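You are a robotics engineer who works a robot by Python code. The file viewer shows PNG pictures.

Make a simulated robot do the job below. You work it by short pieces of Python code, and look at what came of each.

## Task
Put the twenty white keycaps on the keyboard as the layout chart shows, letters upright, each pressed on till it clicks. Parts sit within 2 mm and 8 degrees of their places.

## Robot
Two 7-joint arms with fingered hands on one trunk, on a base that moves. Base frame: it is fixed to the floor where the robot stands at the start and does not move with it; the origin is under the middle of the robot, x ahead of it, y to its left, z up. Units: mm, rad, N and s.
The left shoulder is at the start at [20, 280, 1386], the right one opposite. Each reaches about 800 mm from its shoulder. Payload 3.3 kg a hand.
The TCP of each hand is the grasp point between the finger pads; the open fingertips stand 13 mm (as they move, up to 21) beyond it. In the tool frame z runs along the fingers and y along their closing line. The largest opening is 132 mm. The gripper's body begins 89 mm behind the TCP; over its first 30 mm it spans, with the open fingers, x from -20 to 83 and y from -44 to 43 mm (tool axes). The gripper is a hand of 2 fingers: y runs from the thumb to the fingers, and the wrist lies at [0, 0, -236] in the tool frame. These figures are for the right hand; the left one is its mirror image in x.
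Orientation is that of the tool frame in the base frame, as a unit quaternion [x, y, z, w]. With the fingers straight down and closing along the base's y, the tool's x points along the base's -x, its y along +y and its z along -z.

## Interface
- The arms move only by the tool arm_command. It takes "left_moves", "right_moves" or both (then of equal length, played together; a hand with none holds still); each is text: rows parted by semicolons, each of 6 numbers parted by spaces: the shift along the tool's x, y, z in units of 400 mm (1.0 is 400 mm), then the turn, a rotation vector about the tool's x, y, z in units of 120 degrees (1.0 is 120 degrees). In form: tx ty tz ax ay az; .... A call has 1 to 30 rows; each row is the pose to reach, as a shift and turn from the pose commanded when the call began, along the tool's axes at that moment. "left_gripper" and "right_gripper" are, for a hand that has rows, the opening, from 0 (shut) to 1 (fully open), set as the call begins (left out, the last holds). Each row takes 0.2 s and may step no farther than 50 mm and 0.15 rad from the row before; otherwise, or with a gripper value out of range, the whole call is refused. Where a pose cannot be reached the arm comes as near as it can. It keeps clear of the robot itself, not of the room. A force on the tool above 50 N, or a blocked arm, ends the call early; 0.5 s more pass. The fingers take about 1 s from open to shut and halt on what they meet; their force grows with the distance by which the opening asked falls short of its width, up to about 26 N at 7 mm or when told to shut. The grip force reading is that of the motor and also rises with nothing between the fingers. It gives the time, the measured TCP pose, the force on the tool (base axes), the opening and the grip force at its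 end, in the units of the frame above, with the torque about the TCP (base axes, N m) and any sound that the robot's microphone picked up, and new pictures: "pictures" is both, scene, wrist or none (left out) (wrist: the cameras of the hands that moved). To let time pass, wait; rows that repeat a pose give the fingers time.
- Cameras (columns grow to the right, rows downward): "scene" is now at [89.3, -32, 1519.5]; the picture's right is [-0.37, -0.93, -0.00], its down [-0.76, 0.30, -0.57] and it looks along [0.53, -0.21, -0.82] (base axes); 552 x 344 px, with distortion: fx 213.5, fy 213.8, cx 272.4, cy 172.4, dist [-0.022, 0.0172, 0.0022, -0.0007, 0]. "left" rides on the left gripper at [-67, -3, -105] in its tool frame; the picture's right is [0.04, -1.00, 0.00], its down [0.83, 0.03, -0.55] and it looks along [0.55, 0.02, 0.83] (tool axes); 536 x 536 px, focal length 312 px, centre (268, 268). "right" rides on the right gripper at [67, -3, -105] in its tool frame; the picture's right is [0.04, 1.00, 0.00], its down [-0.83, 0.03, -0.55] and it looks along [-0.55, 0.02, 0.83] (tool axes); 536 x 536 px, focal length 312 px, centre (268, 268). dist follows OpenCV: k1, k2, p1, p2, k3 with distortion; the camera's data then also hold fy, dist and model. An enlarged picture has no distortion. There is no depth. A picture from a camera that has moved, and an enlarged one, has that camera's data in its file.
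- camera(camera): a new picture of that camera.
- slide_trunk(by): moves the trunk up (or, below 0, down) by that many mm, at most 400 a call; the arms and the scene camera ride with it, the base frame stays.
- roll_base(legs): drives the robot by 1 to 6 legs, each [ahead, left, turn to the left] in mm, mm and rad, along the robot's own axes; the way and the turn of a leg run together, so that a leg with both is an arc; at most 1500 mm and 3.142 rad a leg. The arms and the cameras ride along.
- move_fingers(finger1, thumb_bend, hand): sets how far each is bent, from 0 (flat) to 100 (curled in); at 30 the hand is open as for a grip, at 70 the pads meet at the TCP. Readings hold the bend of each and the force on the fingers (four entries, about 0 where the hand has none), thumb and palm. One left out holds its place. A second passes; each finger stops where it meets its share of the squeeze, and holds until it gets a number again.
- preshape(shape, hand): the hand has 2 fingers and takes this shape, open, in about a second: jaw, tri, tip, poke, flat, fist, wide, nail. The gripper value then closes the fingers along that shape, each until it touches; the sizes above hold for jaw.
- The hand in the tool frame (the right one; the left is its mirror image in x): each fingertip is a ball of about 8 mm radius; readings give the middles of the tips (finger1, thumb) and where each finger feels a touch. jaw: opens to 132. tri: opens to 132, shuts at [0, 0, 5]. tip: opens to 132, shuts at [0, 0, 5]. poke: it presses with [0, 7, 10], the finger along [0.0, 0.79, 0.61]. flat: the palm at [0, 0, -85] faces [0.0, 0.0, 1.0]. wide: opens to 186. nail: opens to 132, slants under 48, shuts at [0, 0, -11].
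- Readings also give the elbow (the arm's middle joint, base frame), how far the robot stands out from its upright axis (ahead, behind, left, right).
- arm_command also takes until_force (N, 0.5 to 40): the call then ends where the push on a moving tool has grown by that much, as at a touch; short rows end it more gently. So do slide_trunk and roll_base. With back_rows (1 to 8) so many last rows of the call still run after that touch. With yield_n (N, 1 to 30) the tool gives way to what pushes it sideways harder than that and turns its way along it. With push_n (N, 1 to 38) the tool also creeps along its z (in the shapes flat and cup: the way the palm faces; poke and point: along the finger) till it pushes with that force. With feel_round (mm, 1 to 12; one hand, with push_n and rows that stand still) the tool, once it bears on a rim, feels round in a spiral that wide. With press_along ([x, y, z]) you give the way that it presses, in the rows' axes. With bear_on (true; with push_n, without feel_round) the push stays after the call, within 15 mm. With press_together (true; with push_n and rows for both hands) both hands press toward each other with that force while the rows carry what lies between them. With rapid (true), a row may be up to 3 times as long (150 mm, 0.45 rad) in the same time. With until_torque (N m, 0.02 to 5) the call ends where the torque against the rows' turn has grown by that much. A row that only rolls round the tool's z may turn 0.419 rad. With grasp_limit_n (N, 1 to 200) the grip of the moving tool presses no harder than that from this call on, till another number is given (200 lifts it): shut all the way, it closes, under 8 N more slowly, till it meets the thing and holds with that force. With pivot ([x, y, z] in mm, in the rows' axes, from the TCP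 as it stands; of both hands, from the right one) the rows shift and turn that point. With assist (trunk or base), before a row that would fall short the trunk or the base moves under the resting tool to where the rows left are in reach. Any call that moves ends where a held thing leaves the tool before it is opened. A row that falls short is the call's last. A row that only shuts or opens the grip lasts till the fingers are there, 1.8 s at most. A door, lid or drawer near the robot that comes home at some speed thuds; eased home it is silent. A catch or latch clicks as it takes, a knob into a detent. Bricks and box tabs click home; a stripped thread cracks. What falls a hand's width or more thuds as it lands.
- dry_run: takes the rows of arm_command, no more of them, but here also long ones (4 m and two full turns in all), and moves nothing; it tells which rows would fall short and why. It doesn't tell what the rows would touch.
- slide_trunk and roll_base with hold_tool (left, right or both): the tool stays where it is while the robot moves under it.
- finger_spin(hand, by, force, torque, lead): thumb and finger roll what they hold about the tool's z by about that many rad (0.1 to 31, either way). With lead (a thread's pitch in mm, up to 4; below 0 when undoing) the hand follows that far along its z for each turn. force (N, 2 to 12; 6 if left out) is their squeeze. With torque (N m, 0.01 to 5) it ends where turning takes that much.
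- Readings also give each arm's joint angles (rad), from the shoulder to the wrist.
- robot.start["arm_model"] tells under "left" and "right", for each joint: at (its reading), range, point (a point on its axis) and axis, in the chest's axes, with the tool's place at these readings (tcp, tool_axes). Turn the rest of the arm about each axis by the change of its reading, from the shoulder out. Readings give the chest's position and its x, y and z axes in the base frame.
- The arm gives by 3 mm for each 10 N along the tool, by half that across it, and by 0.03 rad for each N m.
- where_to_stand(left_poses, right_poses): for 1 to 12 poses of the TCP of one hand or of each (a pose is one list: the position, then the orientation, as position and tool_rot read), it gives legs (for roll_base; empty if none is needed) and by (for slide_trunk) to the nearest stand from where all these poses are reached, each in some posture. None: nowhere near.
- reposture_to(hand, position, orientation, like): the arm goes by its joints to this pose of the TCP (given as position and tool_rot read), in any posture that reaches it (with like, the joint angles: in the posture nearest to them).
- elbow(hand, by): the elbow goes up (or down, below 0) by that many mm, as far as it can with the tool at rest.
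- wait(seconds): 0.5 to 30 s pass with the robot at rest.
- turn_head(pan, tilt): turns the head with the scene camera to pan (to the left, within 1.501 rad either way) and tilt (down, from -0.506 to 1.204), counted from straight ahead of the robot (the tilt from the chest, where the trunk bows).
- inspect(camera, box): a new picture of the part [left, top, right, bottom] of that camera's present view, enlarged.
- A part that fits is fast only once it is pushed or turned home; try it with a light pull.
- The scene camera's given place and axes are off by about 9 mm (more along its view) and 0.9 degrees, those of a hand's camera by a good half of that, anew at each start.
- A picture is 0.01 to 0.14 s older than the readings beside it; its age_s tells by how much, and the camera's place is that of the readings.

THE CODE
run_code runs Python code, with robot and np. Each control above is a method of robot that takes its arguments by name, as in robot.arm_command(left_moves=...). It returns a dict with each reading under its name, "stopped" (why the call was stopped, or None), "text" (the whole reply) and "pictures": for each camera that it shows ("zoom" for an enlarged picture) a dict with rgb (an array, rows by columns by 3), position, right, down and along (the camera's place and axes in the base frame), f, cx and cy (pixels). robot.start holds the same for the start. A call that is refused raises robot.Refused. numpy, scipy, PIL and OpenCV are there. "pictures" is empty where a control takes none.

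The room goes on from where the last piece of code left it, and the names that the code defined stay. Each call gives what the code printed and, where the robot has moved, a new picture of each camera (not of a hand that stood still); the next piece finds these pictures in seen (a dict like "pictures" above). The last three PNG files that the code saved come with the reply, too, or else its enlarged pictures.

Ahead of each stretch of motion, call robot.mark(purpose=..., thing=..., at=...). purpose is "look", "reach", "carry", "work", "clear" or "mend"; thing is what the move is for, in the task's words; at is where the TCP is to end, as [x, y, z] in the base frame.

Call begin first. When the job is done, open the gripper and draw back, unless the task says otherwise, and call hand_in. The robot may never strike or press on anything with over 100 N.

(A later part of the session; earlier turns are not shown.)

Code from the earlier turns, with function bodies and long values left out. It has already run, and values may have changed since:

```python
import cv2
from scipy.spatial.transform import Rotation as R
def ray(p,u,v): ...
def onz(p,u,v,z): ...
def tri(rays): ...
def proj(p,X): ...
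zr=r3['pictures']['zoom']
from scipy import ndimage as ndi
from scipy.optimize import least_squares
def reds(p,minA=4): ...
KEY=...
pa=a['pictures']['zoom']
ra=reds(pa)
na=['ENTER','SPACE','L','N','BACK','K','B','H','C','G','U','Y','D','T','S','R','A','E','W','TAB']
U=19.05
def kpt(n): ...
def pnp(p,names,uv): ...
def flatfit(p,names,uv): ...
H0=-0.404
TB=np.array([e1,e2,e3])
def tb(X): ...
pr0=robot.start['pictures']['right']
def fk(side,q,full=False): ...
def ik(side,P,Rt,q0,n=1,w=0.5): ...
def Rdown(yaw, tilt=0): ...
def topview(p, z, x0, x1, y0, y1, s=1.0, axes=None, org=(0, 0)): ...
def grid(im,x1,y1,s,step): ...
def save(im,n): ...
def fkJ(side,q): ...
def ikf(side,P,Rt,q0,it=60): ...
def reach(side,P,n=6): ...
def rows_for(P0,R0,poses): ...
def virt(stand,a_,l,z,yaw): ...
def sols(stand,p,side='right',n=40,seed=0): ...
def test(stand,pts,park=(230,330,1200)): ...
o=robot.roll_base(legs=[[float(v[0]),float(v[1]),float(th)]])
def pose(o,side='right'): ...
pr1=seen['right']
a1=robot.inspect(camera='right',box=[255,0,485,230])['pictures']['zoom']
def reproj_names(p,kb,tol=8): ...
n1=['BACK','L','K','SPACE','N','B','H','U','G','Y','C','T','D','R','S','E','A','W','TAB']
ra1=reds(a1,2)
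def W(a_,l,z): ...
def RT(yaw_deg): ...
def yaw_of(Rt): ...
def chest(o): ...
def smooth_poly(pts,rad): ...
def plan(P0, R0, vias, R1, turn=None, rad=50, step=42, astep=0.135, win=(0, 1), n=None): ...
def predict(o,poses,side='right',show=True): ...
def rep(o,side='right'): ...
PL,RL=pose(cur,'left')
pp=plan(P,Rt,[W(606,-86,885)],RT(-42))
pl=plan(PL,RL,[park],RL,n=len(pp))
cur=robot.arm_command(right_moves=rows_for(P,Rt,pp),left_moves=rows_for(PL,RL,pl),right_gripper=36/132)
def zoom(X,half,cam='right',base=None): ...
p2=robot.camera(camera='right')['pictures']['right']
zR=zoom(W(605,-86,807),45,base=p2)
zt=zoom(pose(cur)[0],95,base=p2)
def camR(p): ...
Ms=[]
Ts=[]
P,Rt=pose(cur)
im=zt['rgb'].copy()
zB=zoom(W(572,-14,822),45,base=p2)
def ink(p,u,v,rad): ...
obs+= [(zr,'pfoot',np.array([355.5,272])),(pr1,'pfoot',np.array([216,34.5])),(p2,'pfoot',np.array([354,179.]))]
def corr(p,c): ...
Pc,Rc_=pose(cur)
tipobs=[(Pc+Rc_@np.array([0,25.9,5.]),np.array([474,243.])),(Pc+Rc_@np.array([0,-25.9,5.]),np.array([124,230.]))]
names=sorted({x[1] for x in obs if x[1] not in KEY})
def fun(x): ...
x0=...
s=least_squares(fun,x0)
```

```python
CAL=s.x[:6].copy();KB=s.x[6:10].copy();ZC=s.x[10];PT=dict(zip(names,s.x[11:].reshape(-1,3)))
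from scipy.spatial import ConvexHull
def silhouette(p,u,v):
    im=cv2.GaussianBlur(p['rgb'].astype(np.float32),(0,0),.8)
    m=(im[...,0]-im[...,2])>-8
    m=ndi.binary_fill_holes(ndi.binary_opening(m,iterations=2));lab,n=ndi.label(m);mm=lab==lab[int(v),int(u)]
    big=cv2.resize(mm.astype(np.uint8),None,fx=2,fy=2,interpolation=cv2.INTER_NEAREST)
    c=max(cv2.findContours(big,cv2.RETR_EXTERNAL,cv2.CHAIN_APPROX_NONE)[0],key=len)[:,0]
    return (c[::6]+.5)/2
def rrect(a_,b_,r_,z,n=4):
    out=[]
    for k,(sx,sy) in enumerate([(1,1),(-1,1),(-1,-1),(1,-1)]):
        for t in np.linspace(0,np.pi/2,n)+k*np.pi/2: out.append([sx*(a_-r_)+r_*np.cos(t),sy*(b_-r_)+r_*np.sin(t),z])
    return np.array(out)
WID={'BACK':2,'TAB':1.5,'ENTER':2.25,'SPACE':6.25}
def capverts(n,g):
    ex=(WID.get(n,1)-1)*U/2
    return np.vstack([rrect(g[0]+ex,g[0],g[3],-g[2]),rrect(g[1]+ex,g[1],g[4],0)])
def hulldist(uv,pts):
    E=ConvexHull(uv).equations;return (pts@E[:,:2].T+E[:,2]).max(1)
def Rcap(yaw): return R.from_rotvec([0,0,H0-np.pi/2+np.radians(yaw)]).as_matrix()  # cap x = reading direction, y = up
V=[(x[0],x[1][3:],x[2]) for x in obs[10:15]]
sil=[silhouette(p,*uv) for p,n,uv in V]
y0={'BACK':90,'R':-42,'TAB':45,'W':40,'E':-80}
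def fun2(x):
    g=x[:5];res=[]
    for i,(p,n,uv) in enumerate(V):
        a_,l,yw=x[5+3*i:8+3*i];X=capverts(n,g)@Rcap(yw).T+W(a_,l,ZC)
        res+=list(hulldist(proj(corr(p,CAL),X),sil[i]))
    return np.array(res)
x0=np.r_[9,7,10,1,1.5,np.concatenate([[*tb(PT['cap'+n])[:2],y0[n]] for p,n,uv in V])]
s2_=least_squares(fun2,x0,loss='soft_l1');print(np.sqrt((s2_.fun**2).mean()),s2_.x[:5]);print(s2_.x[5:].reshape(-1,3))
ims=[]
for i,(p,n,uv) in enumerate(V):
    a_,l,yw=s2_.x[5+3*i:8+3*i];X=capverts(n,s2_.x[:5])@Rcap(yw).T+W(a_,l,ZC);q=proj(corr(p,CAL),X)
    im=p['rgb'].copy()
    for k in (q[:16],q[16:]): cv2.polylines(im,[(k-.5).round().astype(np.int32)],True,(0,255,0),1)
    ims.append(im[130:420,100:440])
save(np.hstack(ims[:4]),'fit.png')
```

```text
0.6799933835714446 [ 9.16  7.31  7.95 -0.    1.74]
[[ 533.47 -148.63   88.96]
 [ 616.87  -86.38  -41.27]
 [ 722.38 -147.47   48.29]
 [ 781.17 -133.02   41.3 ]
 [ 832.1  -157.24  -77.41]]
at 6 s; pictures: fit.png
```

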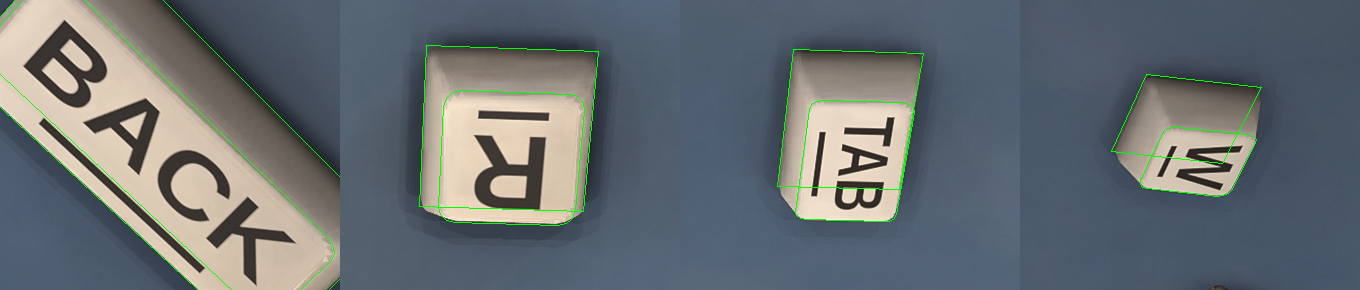

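```python
for n,u1,u2,kx in [('F',(347,333),(324,231),(5.25,2)),('V',(358,303),(349,183),(5.75,3)),('J',(275,302),(256,141),(8.25,2)),('Q',(408,384),(366,346),(2,1))]:
    i1=ink(pa,*u1,15);i2=ink(a1,*u2,19)
    X,e=tri([ray(corr(pa,CAL),*i1),ray(corr(a1,CAL),*i2)])
    print(n,tb(X),e,tb(KB[:3]+R.from_rotvec([0,0,KB[3]]).apply([kx[0]*U,-kx[1]*U,0])))
k1=robot.inspect(camera='right',box=[275,0,395,120])
k2=robot.inspect(camera='right',box=[325,15,385,75])
k3=robot.inspect(camera='scene',box=[240,205,320,262])
```

```text
F [536.5  151.36 835.33] [np.float64(0.018133791900663773), np.float64(0.01813379190061738)] [535.5  150.72 829.36]
V [516.75 141.24 835.23] [np.float64(0.11586318846533229), np.float64(0.1158631884654471)] [516.44 141.22 829.36]
J [535.34  92.85 835.46] [np.float64(0.20836544394079898), np.float64(0.20836544394080997)] [535.44  93.57 829.36]
Q [555.11 212.68 835.46] [np.float64(0.1500621089962837), np.float64(0.15006210899616335)] [554.62 212.61 829.36]
at 6 s; pictures: 051_zoom.png, 052_zoom.png, 053_zoom.png
```

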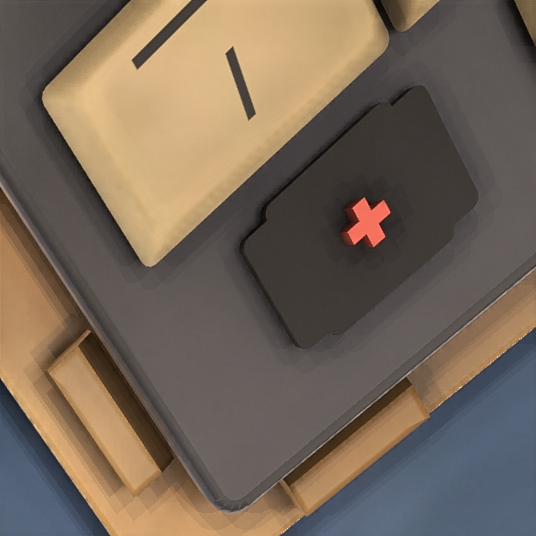

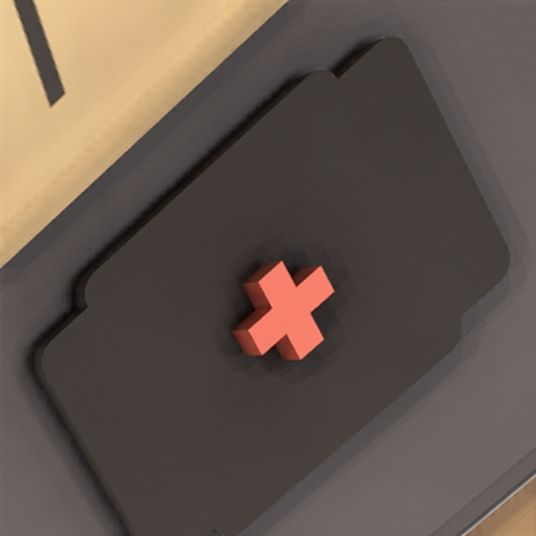

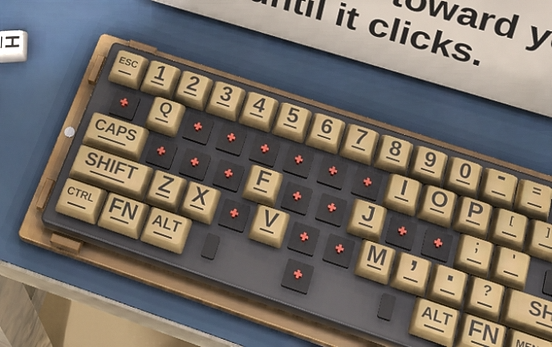

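```python
M0=R.concatenate(Ms).mean().as_matrix();T0=Ts[2].copy()
def hand_from(p):
    Rt=camR(p)@M0.T;return np.array(p['position'])-Rt@T0,Rt
Ph,Rh=hand_from(p2);pc=corr(p2,CAL)
def in_tool(uv,x):
    o_,d_=ray(pc,*uv);o_=Rh.T@(o_-Ph);d_=Rh.T@d_;return o_+d_*(x-o_[0])/d_[0]
for n,uv,x in [('k1 thumb',(177,252),11),('k1 fing',(390,254),11),('k1 edge',(152,255),10),('k1 edge f',(414,259),10),('k2 th',(83,301),13),('k2 f',(474,319),13),('k2 edge',(45,315),12),('k2 edge f',(500,330),12),('base th',(32,520),0),('base f',(533,520),0)]:
    print(n,in_tool(uv,x))
print('sign',[tb(tri([ray(corr(pr0,CAL),206,484),ray(corr(pr1,CAL),21,229)])[0])])
```

```text
k1 thumb [ 11.   -34.03 -19.2 ]
k1 fing [ 11.    39.28 -15.53]
k1 edge [ 10.   -42.25 -20.04]
k1 edge f [ 10.    47.66 -16.67]
k2 th [ 13.   -50.86 -47.51]
k2 f [ 13.    49.44 -49.69]
k2 edge [ 12.   -58.19 -51.95]
k2 edge f [ 12.    55.05 -52.36]
base th [  0.   -43.18 -88.91]
base f [  0.    44.56 -87.82]
sign [array([ 781.07,  -42.63, 1068.11])]
at 6 s; pictures: none, as the robot has not moved
```

```python
SF=np.array([631.8,806.5]);ST=np.array([781.,1068.]);SL=(-46,380)
def d_sign(X):  # X in table axes, n x 3
    d=ST-SF;L=np.linalg.norm(d);d=d/L;q=X[:,[0,2]]-SF;t=np.clip(q@d,0,L)
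    e=np.linalg.norm(q-t[:,None]*d,axis=1);l=np.maximum(0,np.maximum(SL[0]-X[:,1],X[:,1]-SL[1]));return np.hypot(e,l)
def hand_spheres(w):
    S=[]
    for sg in (1,-1):
        ch=[(np.array([0,sg*(w/2+8),5.]),8),(np.array([0,sg*(37+(w-36)*.34),-17.]),12),(np.array([0,sg*(50+(w-36)*.08),-49.]),14),(np.array([0,sg*30,-89.]),18)]
        for (a_,ra_),(b_,rb_) in zip(ch,ch[1:]):
            for t in (0,.33,.66): S.append((*(a_+(b_-a_)*t),ra_+(rb_-ra_)*t))
    for z_ in (-125,-150,-180,-210,-236): S.append((0,0,z_,48))
    S+=[(65,0,-110,28),(55,0,-140,30),(35,0,-110,28)]
    return np.array(S)
def clearance(o,poses,w,show=True):
    pr=predict(o,poses,show=show);S=hand_spheres(w);best=(1e9,);arm=(1e9,)
    for i,((P,Rt),(q,e,pts)) in enumerate(zip(poses,pr)):
        d=d_sign((S[:,:3]@Rt.T+P)@TB.T)-S[:,3];k=d.argmin()
        if d[k]<best[0]: best=(round(d[k],1),i,S[k,:3].round().tolist())
        A=np.vstack([np.linspace(pts[5],pts[4],4),np.linspace(pts[4],pts[3],9),np.linspace(pts[3],pts[1],9)]);d=d_sign(A)-50
        if d.min()<arm[0]: arm=(round(d.min(),1),i,int(d.argmin()))
    if show: print('rows',len(poses),'hand-chart',best,'arm-chart',arm)
    return best[0],arm[0],max(x[1] for x in pr)
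def cam(): return robot.camera(camera='right')['pictures']['right']
LOG=[]
def sync(o):
    global cur,pic,HP,HR
    cur=o;pic=cam();HP,HR=hand_from(pic);LOG.append((o['time'],pose(o),HP.copy(),HR.copy()))
    return o
def run(poses,grip=None,check=True,**kw):
    rows=rows_for(HP,HR,poses)
    if check:
        d=robot.dry_run(right_moves=rows)['text']
        if not d.startswith('every row'): print(d);raise RuntimeError('dry run')
    if grip is not None: kw['right_gripper']=float(np.clip(grip/132,0,1))
    o=robot.arm_command(right_moves=rows,**kw);sync(o);rep(o)
    print('   cam-derived',tb(HP),'yaw %.2f'%yaw_of(HR),'tilt',(TB@HR[:,2])[:2].round(4).tolist(),'aim',tb(poses[-1][0]))
    return o
sync(cur)
pp=plan(HP,HR,[W(680,-160,880),W(815,-158,870),W(832,-157,838)],RT(-77.4),win=(.3,.95))
clearance(cur,pp,30)
```

```text
pred q [ 1.11  1.02 -2.1   1.06 -0.63  0.18  2.26] maxerr 0.1 elbow [ 706. -207. 1296.] q7 range 1.95 2.26
rows 8 hand-chart (np.float64(28.4), 4, [65.0, 0.0, -110.0]) arm-chart (np.float64(69.0), 5, 0)
at 6 s; pictures: none, as the robot has not moved
```

```python
robot.mark(purpose='reach',thing='keycap E',at=W(832,-157,817).round().tolist())
pp=plan(HP,HR,[W(680,-160,880),W(815,-158,865),W(832,-157,832)],RT(-77.4),win=(.3,.95))
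run(pp,grip=28)
def zc_(X,half=45,c=None):
    u,v=proj(corr(pic,CAL),X);half=int(half);l=int(np.clip(u-half,0,536-2*half));t=int(np.clip(v-half,0,536-2*half))
    return robot.inspect(camera='right',box=[l,t,l+2*half,t+2*half])['pictures']['zoom']
zE=zc_(W(832,-157,806));zT=zc_(HP,80)
```

```text
t 8.6 tb [ 833.55 -157.08  831.3 ] yaw -77.7 tilt [0.002, 0.004] F [0.2, -0.4, 0.7] open 27.1 grip 0.1 stopped None
   q [1.061, 1.028, -2.012, 1.054, -0.658, 0.152, 2.227] elbow [ 701. -213. 1292.] tips [[0.2, 21.4, 5.3], [-0.4, -21.8, 4.3]] ff [0.0, 0.1, 0.1, 0.0, 0.1, 0.0] chest z 1384.2
   > right joints allow a turn about the tool's z of: [5.76, -5.411]
   cam-derived [ 832.1  -155.81  830.63] yaw -77.82 tilt [-0.0001, 0.0052] aim [ 832. -157.  832.]
at 9 s; pictures: scene, right, 058_zoom.png, 059_zoom.png
```

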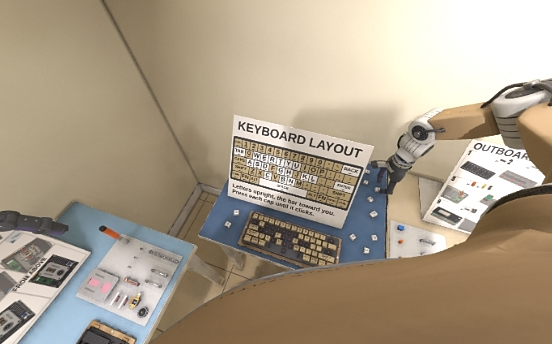

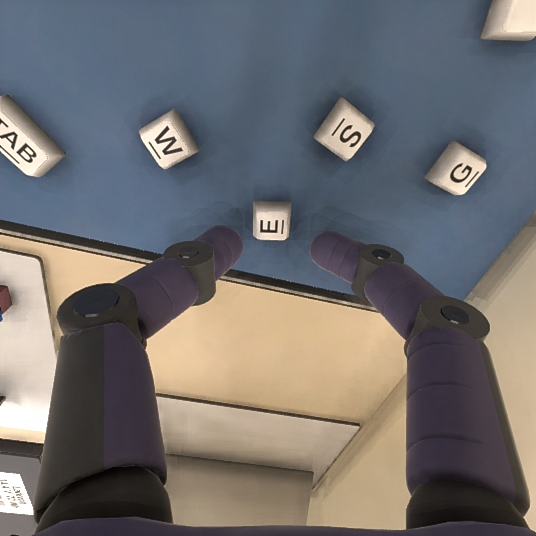

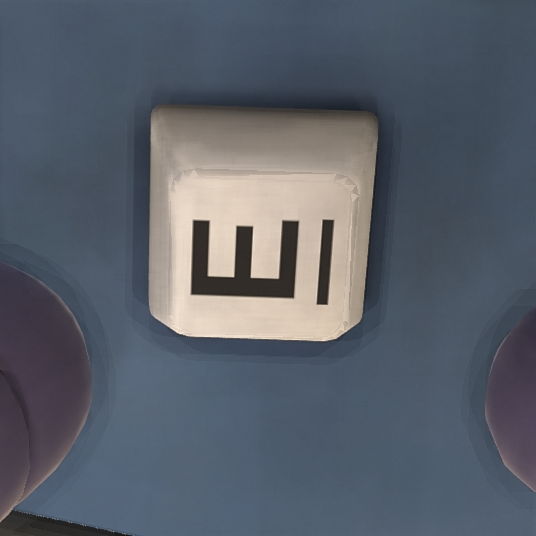

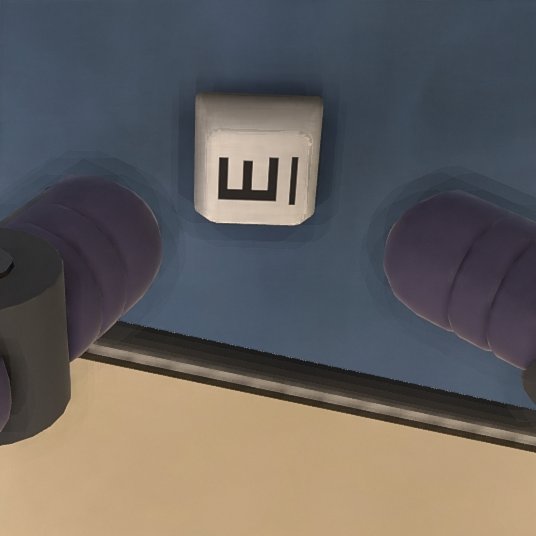

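```python
V2=[(zE,'E',(265,230),[832,-157,-167.4])]
for n,uv,g0 in [('W',(169,140),[781,-133,41]),('S',(344,130),[846,-110,-33]),('G',(457,167),[898,-113,172])]:
    z_=robot.inspect(camera='right',box=[uv[0]-45,uv[1]-45,uv[0]+45,uv[1]+45])['pictures']['zoom'];V2.append((z_,n,(268,268),g0))
sil2=[silhouette(p,*uv) for p,n,uv,_ in V2]
def capverts(n,g):
    ex=(WID.get(n,1)-1)*U/2
    return np.vstack([rrect(g[0]+ex,g[0],g[3],-g[2]),rrect(g[1]+ex,g[1],g[4],0),rrect(g[0]+ex,g[0],g[3],-g[2]+g[5])])
yy={'BACK':[533.5,-148.6,89],'R':[616.9,-86.4,-41.3],'TAB':[722.4,-147.5,48.3],'W':[781.2,-133,41.3],'E':[832,-157.2,-167.4],'S':[846,-110,-33],'G':[898,-113,172]}
nm=list(yy)
ALL=[(p,n,sil[i],0) for i,(p,n,uv) in enumerate(V)]+[(p,n,sil2[i],1) for i,(p,n,uv,_) in enumerate(V2)]
def fun3(x):
    g=x[:6];zc=x[6];off=x[7:10];res=[]
    for p,n,sl,k in ALL:
        a_,l,yw=x[10:].reshape(-1,3)[nm.index(n)];X=capverts(n,g)@Rcap(yw).T+W(a_,l,zc)+k*(TB.T@off)
        res+=list(hulldist(proj(corr(p,CAL),X),sl))
    return np.r_[res,(zc-ZC)*3,off*1]
s3=least_squares(fun3,np.r_[9.1,7.1,8.2,.5,1.5,.5,ZC,0,0,0,np.concatenate([yy[n] for n in nm])],loss='soft_l1')
print(np.sqrt((s3.fun**2).mean()),'geom',s3.x[:6],'zc',s3.x[6],'offset view 2',s3.x[7:10]);print(dict(zip(nm,s3.x[10:].reshape(-1,3).round(2).tolist())))
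ims=[]
for p,n,sl,k in ALL[5:]:
    a_,l,yw=s3.x[10:].reshape(-1,3)[nm.index(n)];X=capverts(n,s3.x[:6])@Rcap(yw).T+W(a_,l,s3.x[6])+TB.T@s3.x[7:10];q=proj(corr(p,CAL),X)
    im=p['rgb'].copy()
    for k in (q[:16],q[16:32]): cv2.polylines(im,[(k-.5).round().astype(np.int32)],True,(0,255,0),1)
    ims.append(im[60:470,60:470])
save(np.hstack(ims),'fit.png')
```

```text
0.4920359222771411 geom [9.07 7.38 8.19 1.01 1.91 2.01] zc 809.1516639310278 offset view 2 [-2.37  2.46 -1.53]
{'BACK': [533.53, -149.01, 88.99], 'R': [617.03, -86.58, -41.34], 'TAB': [723.01, -147.98, 48.61], 'W': [782.2, -133.36, 41.08], 'E': [833.12, -157.76, -167.51], 'S': [851.71, -111.43, -18.8], 'G': [905.04, -113.84, 169.02]}
at 9 s; pictures: fit.png
```

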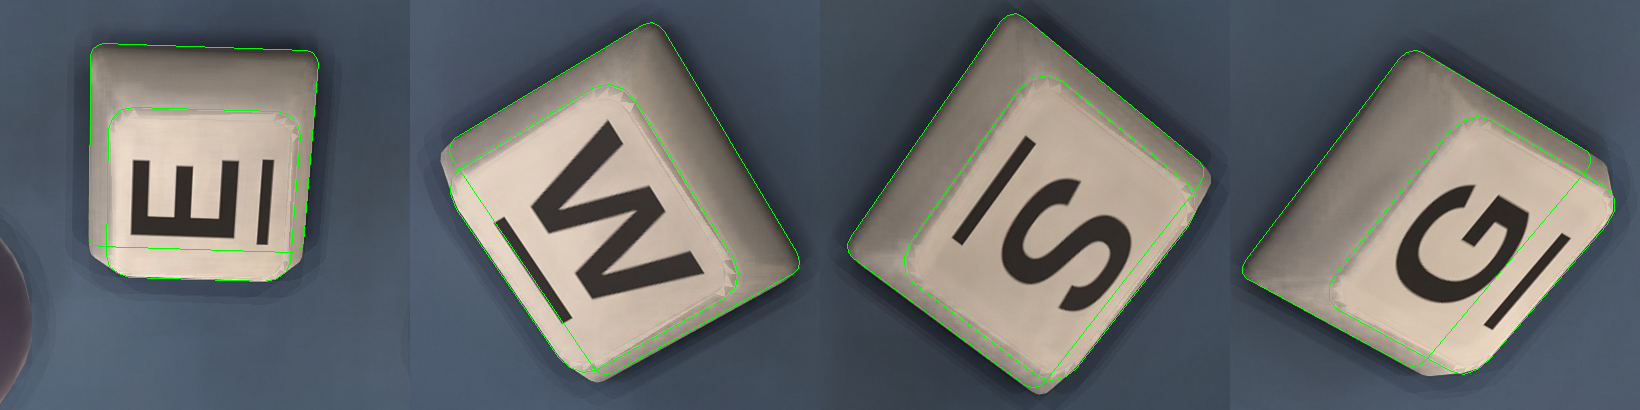

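```python
GEO=s3.x[:6].copy();CAPS={n:v for n,v in zip(nm,s3.x[10:].reshape(-1,3))}
capE=W(*CAPS['E'][:2],s3.x[6])+TB.T@s3.x[7:10]
run(plan(HP,HR,[capE+[0,0,8.5]],RT(-77.5),n=2),check=False)
zE2=zc_(capE-[0,0,3],45)
def fitcap(p,n,X0,yaw0,full=False,sl=None,seed=None):
    pc=corr(p,CAL)
    if sl is None: sl=silhouette(p,*(seed if seed is not None else proj(pc,X0)))
    Vt=capverts(n,GEO)
    def f(x):
        Rm=R.from_rotvec([x[4],x[5],0]).as_matrix()@Rcap(x[3]) if full else Rcap(x[3])
        return hulldist(proj(pc,Vt@Rm.T+x[:3]),sl)
    s=least_squares(f,np.r_[X0,yaw0,[0,0] if full else []],loss='soft_l1')
    return s.x,np.sqrt((s.fun**2).mean())
x_,e_=fitcap(zE2,'E',capE,-167.5);print('cap in tool',HR.T@(x_[:3]-HP),'yaw',x_[3]-yaw_of(HR),e_)
```

```text
t 9.3 tb [ 831.29 -156.63  816.8 ] yaw -77.2 tilt [0.001, -0.003] F [-0.4, -0.2, 0.0] open 27.1 grip 0.0 stopped None
   q [1.014, 0.984, -2.011, 0.995, -0.628, 0.164, 2.224] elbow [ 703. -205. 1276.] tips [[0.2, 21.4, 5.3], [-0.4, -21.8, 4.3]] ff [0.0, 0.0, 0.0, 0.0, 0.0, 0.1] chest z 1384.1
   > right joints allow a turn about the tool's z of: [5.585, -5.411]
   cam-derived [ 830.8  -155.7   816.47] yaw -77.23 tilt [0.0029, -0.0024] aim [ 830.75 -155.29  816.12]
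cap in tool [0.39 0.91 7.45] yaw -90.12460018448799 0.6026920708876423
at 9 s; pictures: scene, right, 066_zoom.png
```

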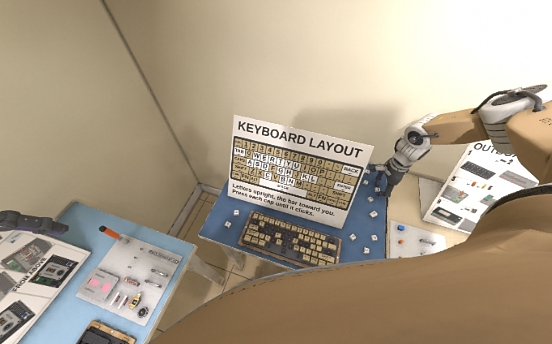

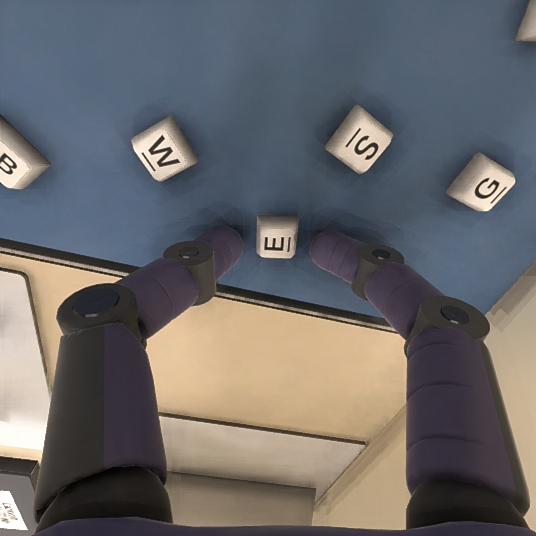

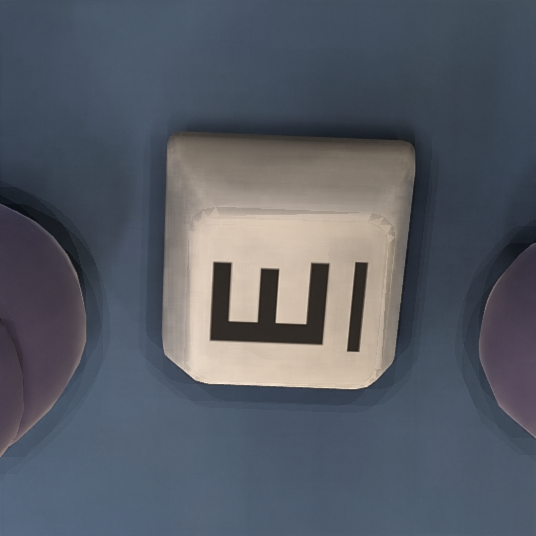

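```python
o=robot.arm_command(right_moves='0 0 0 0 0 0',right_gripper=0.0,grasp_limit_n=4);sync(o);rep(o)
zE3=zc_(HP+HR@np.array([0,0,10.]),45)
```

```text
t 10.6 tb [ 831.46 -156.77  817.3 ] yaw -77.3 tilt [0.003, -0.004] F [-0.2, 0.4, 1.7] open 8.4 grip 4.4 stopped None
   q [1.016, 0.986, -2.011, 0.997, -0.628, 0.162, 2.225] elbow [ 703. -205. 1276.] tips [[0.7, 12.2, 5.3], [-0.1, -12.1, 5.2]] ff [3.4, 0.0, 0.1, 0.0, 3.4, 0.0] chest z 1384.2
   > right_touch: [[-0.1, 7.4, 9.8], [-0.6, -7.5, 7.6]]
   > right joints allow a turn about the tool's z of: [5.585, -5.411]
at 11 s; pictures: scene, right, 070_zoom.png
```

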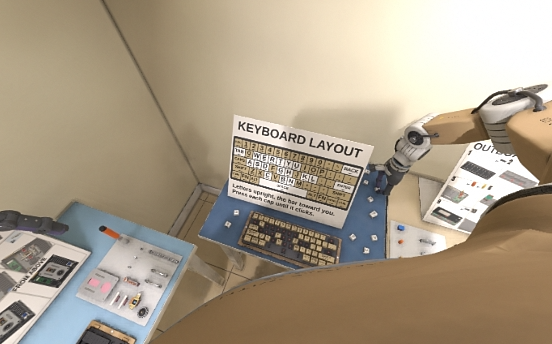

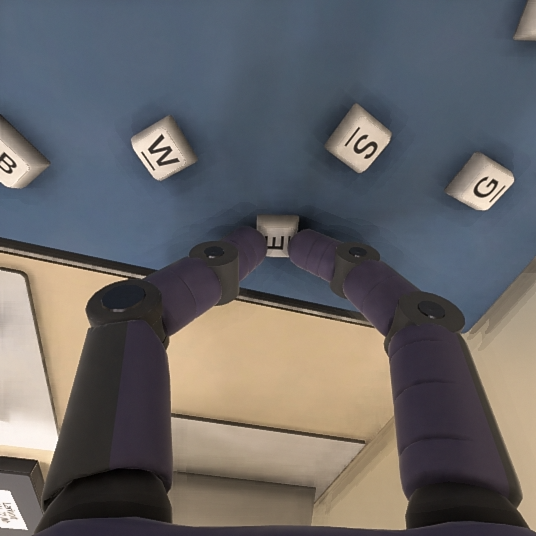

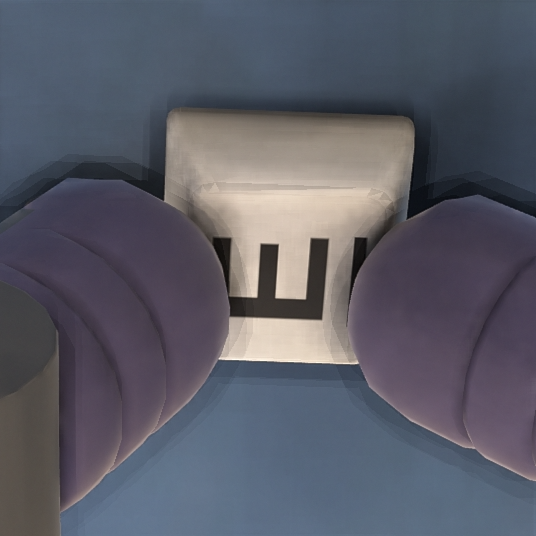

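```python
robot.mark(purpose='carry',thing='keycap E',at=W(554.6,174.5,845).round().tolist())
run([(HP+[0,0,6],HR),(HP+[0,0,16],HR)],check=False)
zE4=zc_(HP+HR@np.array([0,0,10.]),45)
```

```text
t 11.6 tb [ 832.5  -155.89  828.  ] yaw -77.2 tilt [0.001, -0.003] F [-0.1, 1.0, 0.0] open 0.2 grip 3.9 stopped stopped in row 2 (right hand): the held thing left the tool; the commanded pose is now the measured one
   q [1.047, 1.021, -1.997, 1.054, -0.665, 0.136, 2.22] elbow [ 705. -212. 1288.] tips [[0.0, 6.5, 5.7], [-0.3, -6.5, 5.0]] ff [0.0, 0.0, 0.1, 0.0, 0.1, 0.0] chest z 1384.1
   > right joints allow a turn about the tool's z of: [5.76, -5.411]
   > stopped in row 2 (right hand): the held thing left the tool; the commanded pose is now the measured one
   cam-derived [ 830.53 -154.48  828.1 ] yaw -77.25 tilt [0.002, -0.0015] aim [ 830.97 -155.83  832.92]
at 12 s; pictures: scene, right, 074_zoom.png
```

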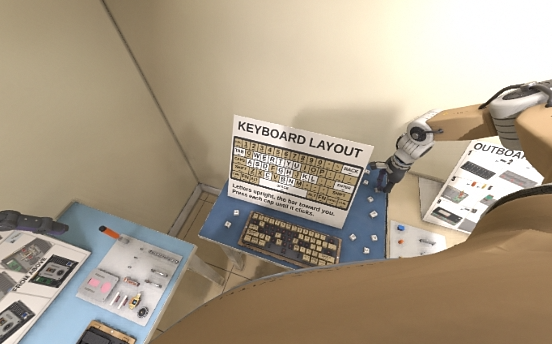

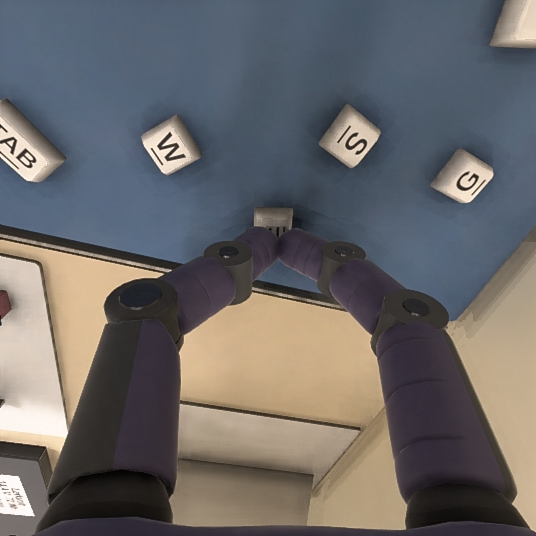

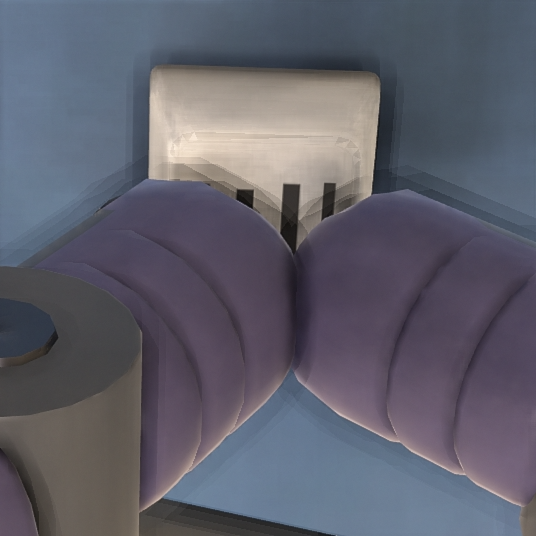

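```python
def tip_contour(p,c_uv,rad,a0,a1,n=25):
    im=cv2.GaussianBlur(p['rgb'].astype(np.float32),(0,0),max(.5,rad/80));out=[]
    for a_ in np.radians(np.linspace(a0,a1,n)):
        rr=np.linspace(.7*rad,1.3*rad,121);u=c_uv[0]+rr*np.cos(a_)-.5;v=c_uv[1]-rr*np.sin(a_)-.5
        if u.min()<0 or u.max()>535 or v.min()<0 or v.max()>535: continue
        pr_=np.stack([ndi.map_coordinates(im[...,k],[v,u],order=1) for k in range(3)],1)
        pur=(pr_[:,0]-pr_[:,1])/(pr_.sum(1)+30) if BLUE else -pr_.sum(1)
        g=np.gradient(pur);k=np.argmin(g);out.append((u[k]+.5,v[k]+.5))
    return np.array(out)
TC=[]
for p,w,BLUE,cl,cr,rad in [(pr0,131.8,False,(98,241),(452,255),19.5),(zt,36.2,True,(124,230),(474,243),53),(zT,27.1,True,(98,241),(448,255),63),(zE2,27.1,True,(-28,322),(594,345),114)]:
    TC.append((p,w,tip_contour(p,cl,rad,-40,90),tip_contour(p,cr,rad,90,220)))
def sph_res(p,C,r_,pts):
    d=np.c_[(pts[:,0]-p['cx'])/p['f'],(pts[:,1]-p['cy'])/p['f'],np.ones(len(pts))];d/=np.linalg.norm(d,axis=1)[:,None]
    return np.linalg.norm(np.cross(d,C),axis=1)-r_
Rcal=R.from_rotvec(CAL[3:]).as_matrix()
Mc=M0@Rcal;Tc=T0+M0@CAL[:3]   # corrected camera in the tool frame
print('camera in tool',Tc)
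def ftip(x):
    res=[];ay=R.from_rotvec([x[4],0,x[5]]).apply([0,1,0])
    for p,w,L_,R_ in TC:
        for sg,pts in ((-1,L_),(1,R_)):
            C=Mc.T@(x[:3]+sg*(w/2+8)*ay-Tc);res+=list(sph_res(p,C,x[3],pts))
    return np.array(res)
st_=least_squares(ftip,[0,0,5,8,0,0],loss='soft_l1',f_scale=.2);print(st_.x,np.sqrt((st_.fun**2).mean()))
ims=[]
for p,w,L_,R_ in TC:
    im=p['rgb'].copy()
    for u,v in np.vstack([L_,R_]): cv2.circle(im,(int(u),int(v)),1,(0,255,0),-1)
    ims.append(im[150:460])
save(np.vstack([np.hstack(ims[:2]),np.hstack(ims[2:])]),'tips.png')
k=0
for p,w,L_,R_ in TC:
    for pts in (L_,R_): print(w,st_.fun[k:k+len(pts):3].round(2));k+=len(pts)
```

```text
camera in tool [  66.9    -5.85 -108.37]
[0.39 0.58 3.51 7.9  0.   0.  ] 0.30153536280642734
131.8 [ 0.51  0.17  0.06 -0.08 -0.07  0.01 -0.   -0.03  0.54]
131.8 [-0.24 -0.12 -0.1   1.78 -0.09 -0.08 -0.15  1.52  0.47]
36.2 [ 0.4   0.38  0.   -0.1  -0.01  0.04 -0.14 -0.07  0.67]
36.2 [ 0.33 -0.04  0.11 -0.01  0.28  0.09  0.35  0.25  0.33]
27.1 [ 0.06  0.   -0.25 -0.31 -0.09 -0.07 -0.05  0.13  0.72]
27.1 [ 0.42  0.06 -0.19 -0.25 -0.13 -0.16 -0.1  -0.15 -0.03]
27.1 [ 0.13  0.01 -0.02 -0.22 -0.09 -0.04  0.06]
27.1 [-0.19 -0.09 -0.19 -0.06 -0.18 -0.11]
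at 12 s; pictures: tips.png
```

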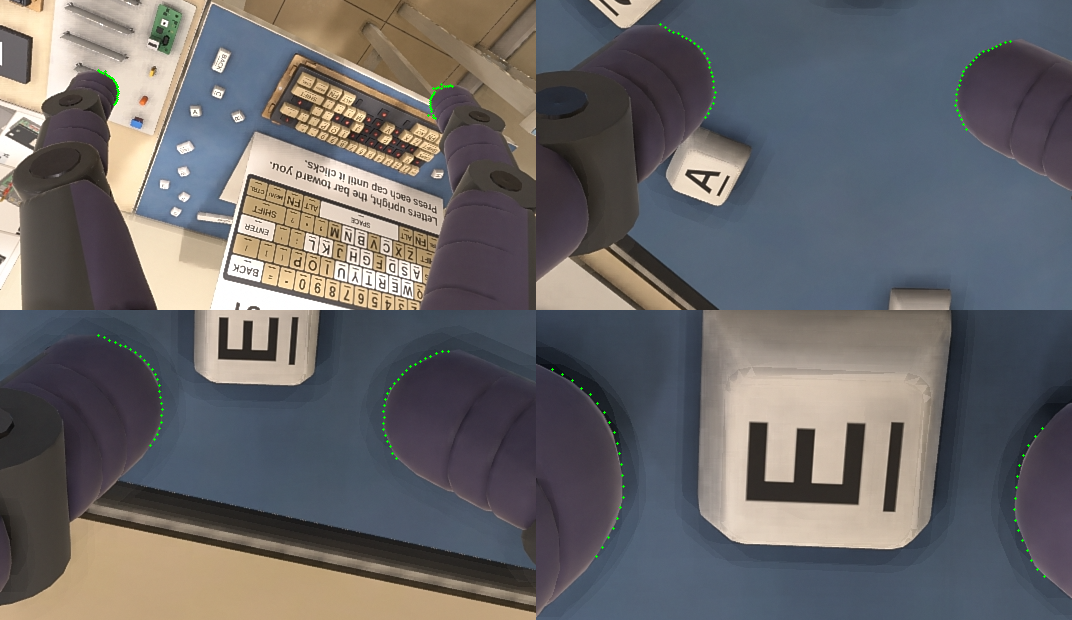

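```python
T0=T0-(st_.x[:3]-[0,0,5]);sync(cur)
robot.mark(purpose='mend',thing='keycap E',at=W(831,-156,815).round().tolist())
run([(HP,HR)],grip=27,check=False)
z_=zc_(capE-[0,0,3],45)
x_,e_=fitcap(z_,'E',capE,-167.5);print(tb(x_[:3]),'cap in tool',HR.T@(x_[:3]-HP),'yaw',x_[3]-yaw_of(HR),e_)
run(plan(HP,HR,[x_[:3]+[0,0,5.8]],RT(x_[3]+90),n=2),check=False)
z_=zc_(x_[:3]-[0,0,3],45)
x_,e_=fitcap(z_,'E',x_[:3],-167.5);print(tb(x_[:3]),'cap in tool',HR.T@(x_[:3]-HP),'yaw',x_[3]-yaw_of(HR),e_)
```

```text
t 12.6 tb [ 832.53 -156.21  828.2 ] yaw -77.3 tilt [0.003, -0.004] F [0.0, -0.5, 0.5] open 27.6 grip 0.0 stopped None
   q [1.047, 1.021, -1.997, 1.054, -0.663, 0.134, 2.22] elbow [ 701. -213. 1288.] tips [[-0.6, 20.7, 5.3], [-0.5, -22.0, 4.4]] ff [0.0, 0.1, 0.1, 0.1, 0.0, 0.0] chest z 1384.1
   > right joints allow a turn about the tool's z of: [5.76, -5.411]
   cam-derived [ 831.01 -154.32  829.8 ] yaw -77.27 tilt [0.003, -0.0015] aim [ 831.   -153.96  829.59]
[ 830.08 -155.6   808.78] cap in tool [-1.   -1.24 21.02] yaw -89.58990409714549 0.48772587842693443
t 13.3 tb [ 831.02 -156.75  814.2 ] yaw -76.9 tilt [0.002, -0.005] F [0.3, 0.8, 1.5] open 27.7 grip 0.1 stopped None
   q [1.0, 0.981, -1.997, 0.983, -0.63, 0.166, 2.208] elbow [ 701. -205. 1275.] tips [[-0.6, 20.7, 5.3], [-0.5, -22.0, 4.4]] ff [0.0, 0.0, 0.1, 0.1, 0.3, 0.1] chest z 1384.1
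   > right_touch: [-, [3.6, -25.1, 13.9]]
   > right joints allow a turn about the tool's z of: [5.585, -5.411]
   cam-derived [ 829.36 -155.34  815.07] yaw -76.81 tilt [0.0006, -0.0016] aim [ 830.08 -155.6   814.58]
[ 829.69 -154.75  808.34] cap in tool [0.51 0.46 6.73] yaw -90.12422920361618 0.6791364080388512
at 13 s; pictures: scene, right, 079_zoom.png, 082_zoom.png
```

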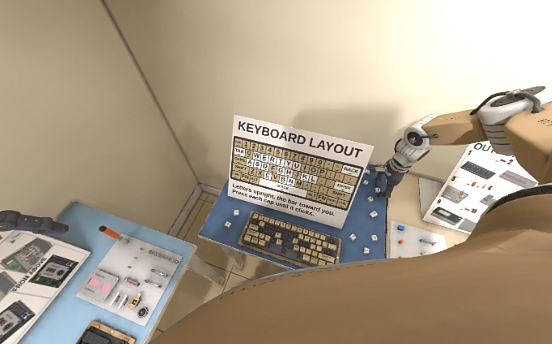

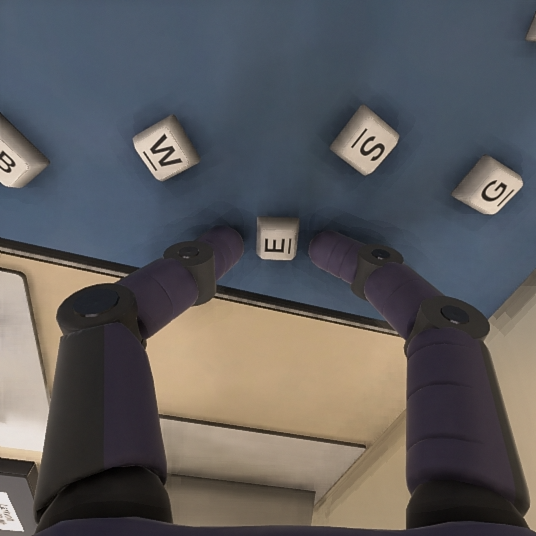

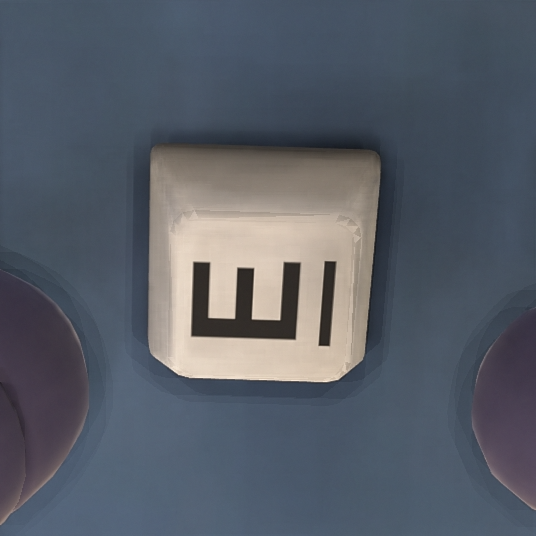

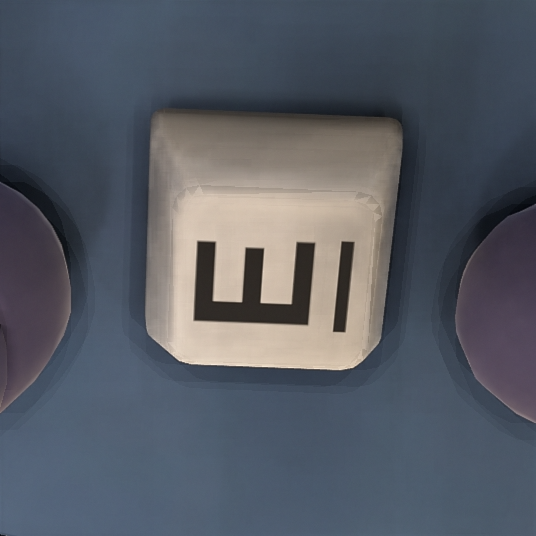

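```python
o=robot.arm_command(right_moves='0 0 0 0 0 0',right_gripper=0.0,grasp_limit_n=3);sync(o);rep(o)
zE3=zc_(HP+HR@np.array([0,0,10.]),45)
```

```text
t 14.6 tb [ 831.35 -156.5   814.6 ] yaw -76.9 tilt [0.004, -0.006] F [-0.4, -0.5, 1.4] open 10.7 grip 2.9 stopped None
   q [1.002, 0.983, -1.997, 0.986, -0.63, 0.162, 2.208] elbow [ 701. -205. 1275.] tips [[-0.1, 14.0, 4.8], [0.1, -11.6, 4.8]] ff [3.3, 0.0, 0.0, 0.0, 3.0, 0.0] chest z 1384.2
   > right_touch: [[0.2, 7.7, 6.7], [0.1, -6.1, 7.5]]
   > right joints allow a turn about the tool's z of: [5.585, -5.411]
at 15 s; pictures: scene, right, 086_zoom.png
```

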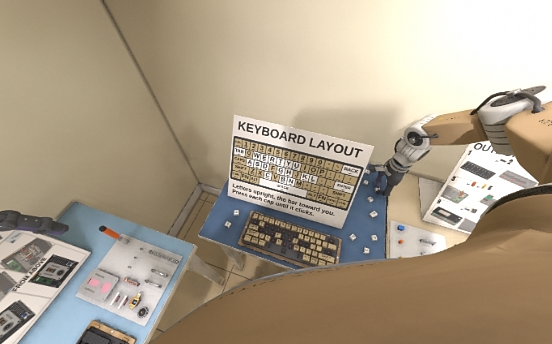

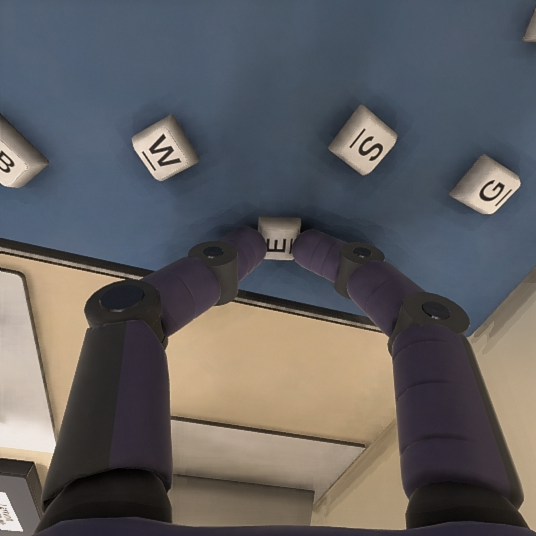

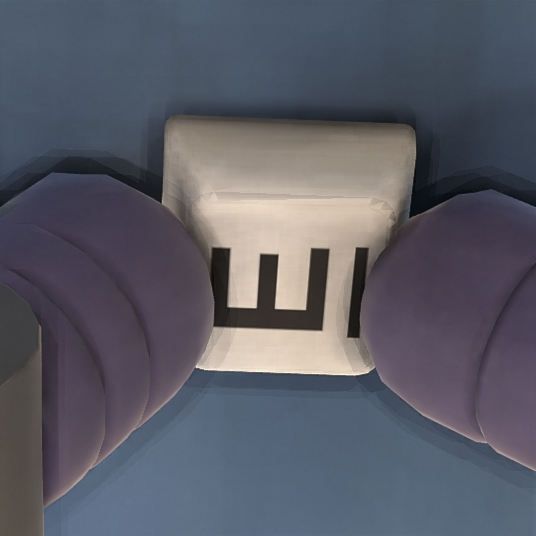

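```python
robot.mark(purpose='carry',thing='keycap E',at=W(554.6,174.5,850).round().tolist())
run([(HP+[0,0,6],HR),(HP+[0,0,16],HR),(HP+[0,0,30],HR)],check=False)
zE4=zc_(HP+HR@np.array([0,0,10.]),45)
```

```text
t 15.6 tb [ 830.61 -158.33  845.  ] yaw -76.8 tilt [0.005, -0.003] F [0.6, 0.1, -0.6] open 10.6 grip 2.8 stopped None
   q [1.084, 1.072, -1.977, 1.124, -0.709, 0.105, 2.201] elbow [ 704. -220. 1303.] tips [[-0.1, 14.0, 4.8], [0.1, -11.6, 4.8]] ff [3.0, 0.0, 0.0, 0.0, 3.1, 0.0] chest z 1384.2
   > right_touch: [[0.1, 7.8, 6.3], [0.1, -5.6, 6.9]]
   > right joints allow a turn about the tool's z of: [1.047, -5.411]
   cam-derived [ 831.92 -155.95  844.34] yaw -76.76 tilt [0.0042, -0.0017] aim [ 829.92 -154.74  846.43]
at 16 s; pictures: scene, right, 090_zoom.png
```

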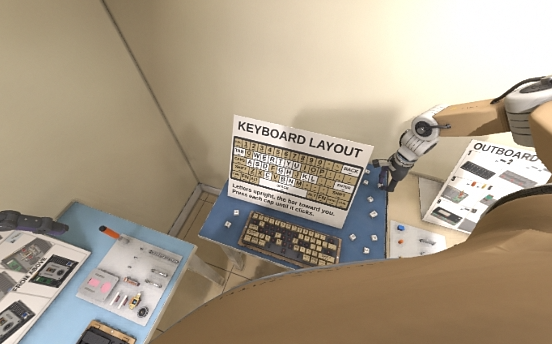

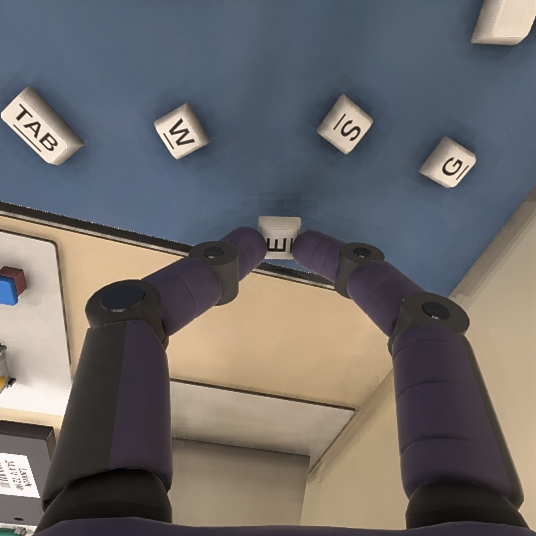

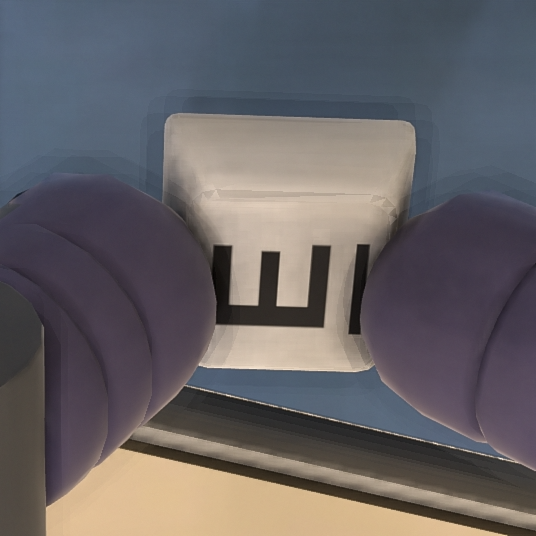

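```python
def tcam(p):
    # the picture's camera in the tool frame (free of the pose readings' noise)
    Rcal=R.from_rotvec(CAL[3:]).as_matrix();Mc=M0@Rcal
    q={'rgb':p['rgb'],'f':p['f'],'cx':p['cx'],'cy':p['cy'],'position':T0+M0@CAL[:3]}
    q['right'],q['down'],q['along']=Mc.T;return q
PO=0.0
def rectify(pc,Rm,t,x0,x1,y0,y1,s,z=0.):
    xs=x0+(np.arange(int(round((x1-x0)*s)))+.5)/s;ys=y1-(np.arange(int(round((y1-y0)*s)))+.5)/s
    XX,YY=np.meshgrid(xs,ys);X=XX[...,None]*Rm[:,0]+YY[...,None]*Rm[:,1]+z*Rm[:,2]+t
    uv=proj(pc,X)-.5
    bad=((X-pc['position'])@pc['along']<5);uv[bad]=-9
    im=cv2.remap(pc['rgb'],uv[...,0].astype(np.float32),uv[...,1].astype(np.float32),cv2.INTER_LINEAR,borderValue=(255,0,255))
    return im,xs,ys
ims=[]
for p,n,sl,k in ALL:
    a_,l,yw=CAPS[n];X=W(a_,l,s3.x[6])+k*(TB.T@s3.x[7:10])
    im,xs,ys=rectify(corr(p,CAL),Rcap(yw),X,-16,16,-9,9,12);ims.append(im)
    g=im[...,0].astype(float);hw=12 if n=='BACK' else 8 if n=='TAB' else 5.5
    m=(np.abs(xs)[None]<hw)&(ys[:,None]<-3.6)&(ys[:,None]>-6.3);bg=np.percentile(g[m],80);w=np.clip((bg*.85-g)/(bg*.85-g[m].min()),0,1)*m
    print(n,'bar centre',round((w*xs[None]).sum()/w.sum(),2),round((w*ys[:,None]).sum()/w.sum(),2),'len',(w.max(0)>.5).sum()/12,'thick',(w.max(1)>.5).sum()/12)
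save(np.vstack([np.hstack(ims[:3]),np.hstack(ims[3:6]),np.hstack(ims[6:9])]),'tops.png')
Rk=R.from_rotvec([0,0,KB[3]]).as_matrix()
save(rectify(corr(a1,CAL),Rk,KB[:3]+[0,0,6],-10,295,-95,20,5)[0],'kb.png')
```

```text
BACK bar centre -0.12 -5.31 len 18.75 thick 0.8333333333333334
R bar centre -0.09 -4.79 len 7.333333333333333 thick 0.8333333333333334
TAB bar centre 0.52 -4.88 len 13.0 thick 0.8333333333333334
W bar centre 0.61 -4.73 len 7.25 thick 0.8333333333333334
E bar centre -0.37 -5.83 len 7.333333333333333 thick 0.75
E bar centre -0.34 -5.04 len 7.416666666666667 thick 0.9166666666666666
W bar centre 0.06 -5.28 len 7.416666666666667 thick 0.9166666666666666
S bar centre 0.02 -4.83 len 7.333333333333333 thick 0.8333333333333334
G bar centre 0.05 -5.39 len 7.416666666666667 thick 0.8333333333333334
at 16 s; pictures: tops.png, kb.png
```

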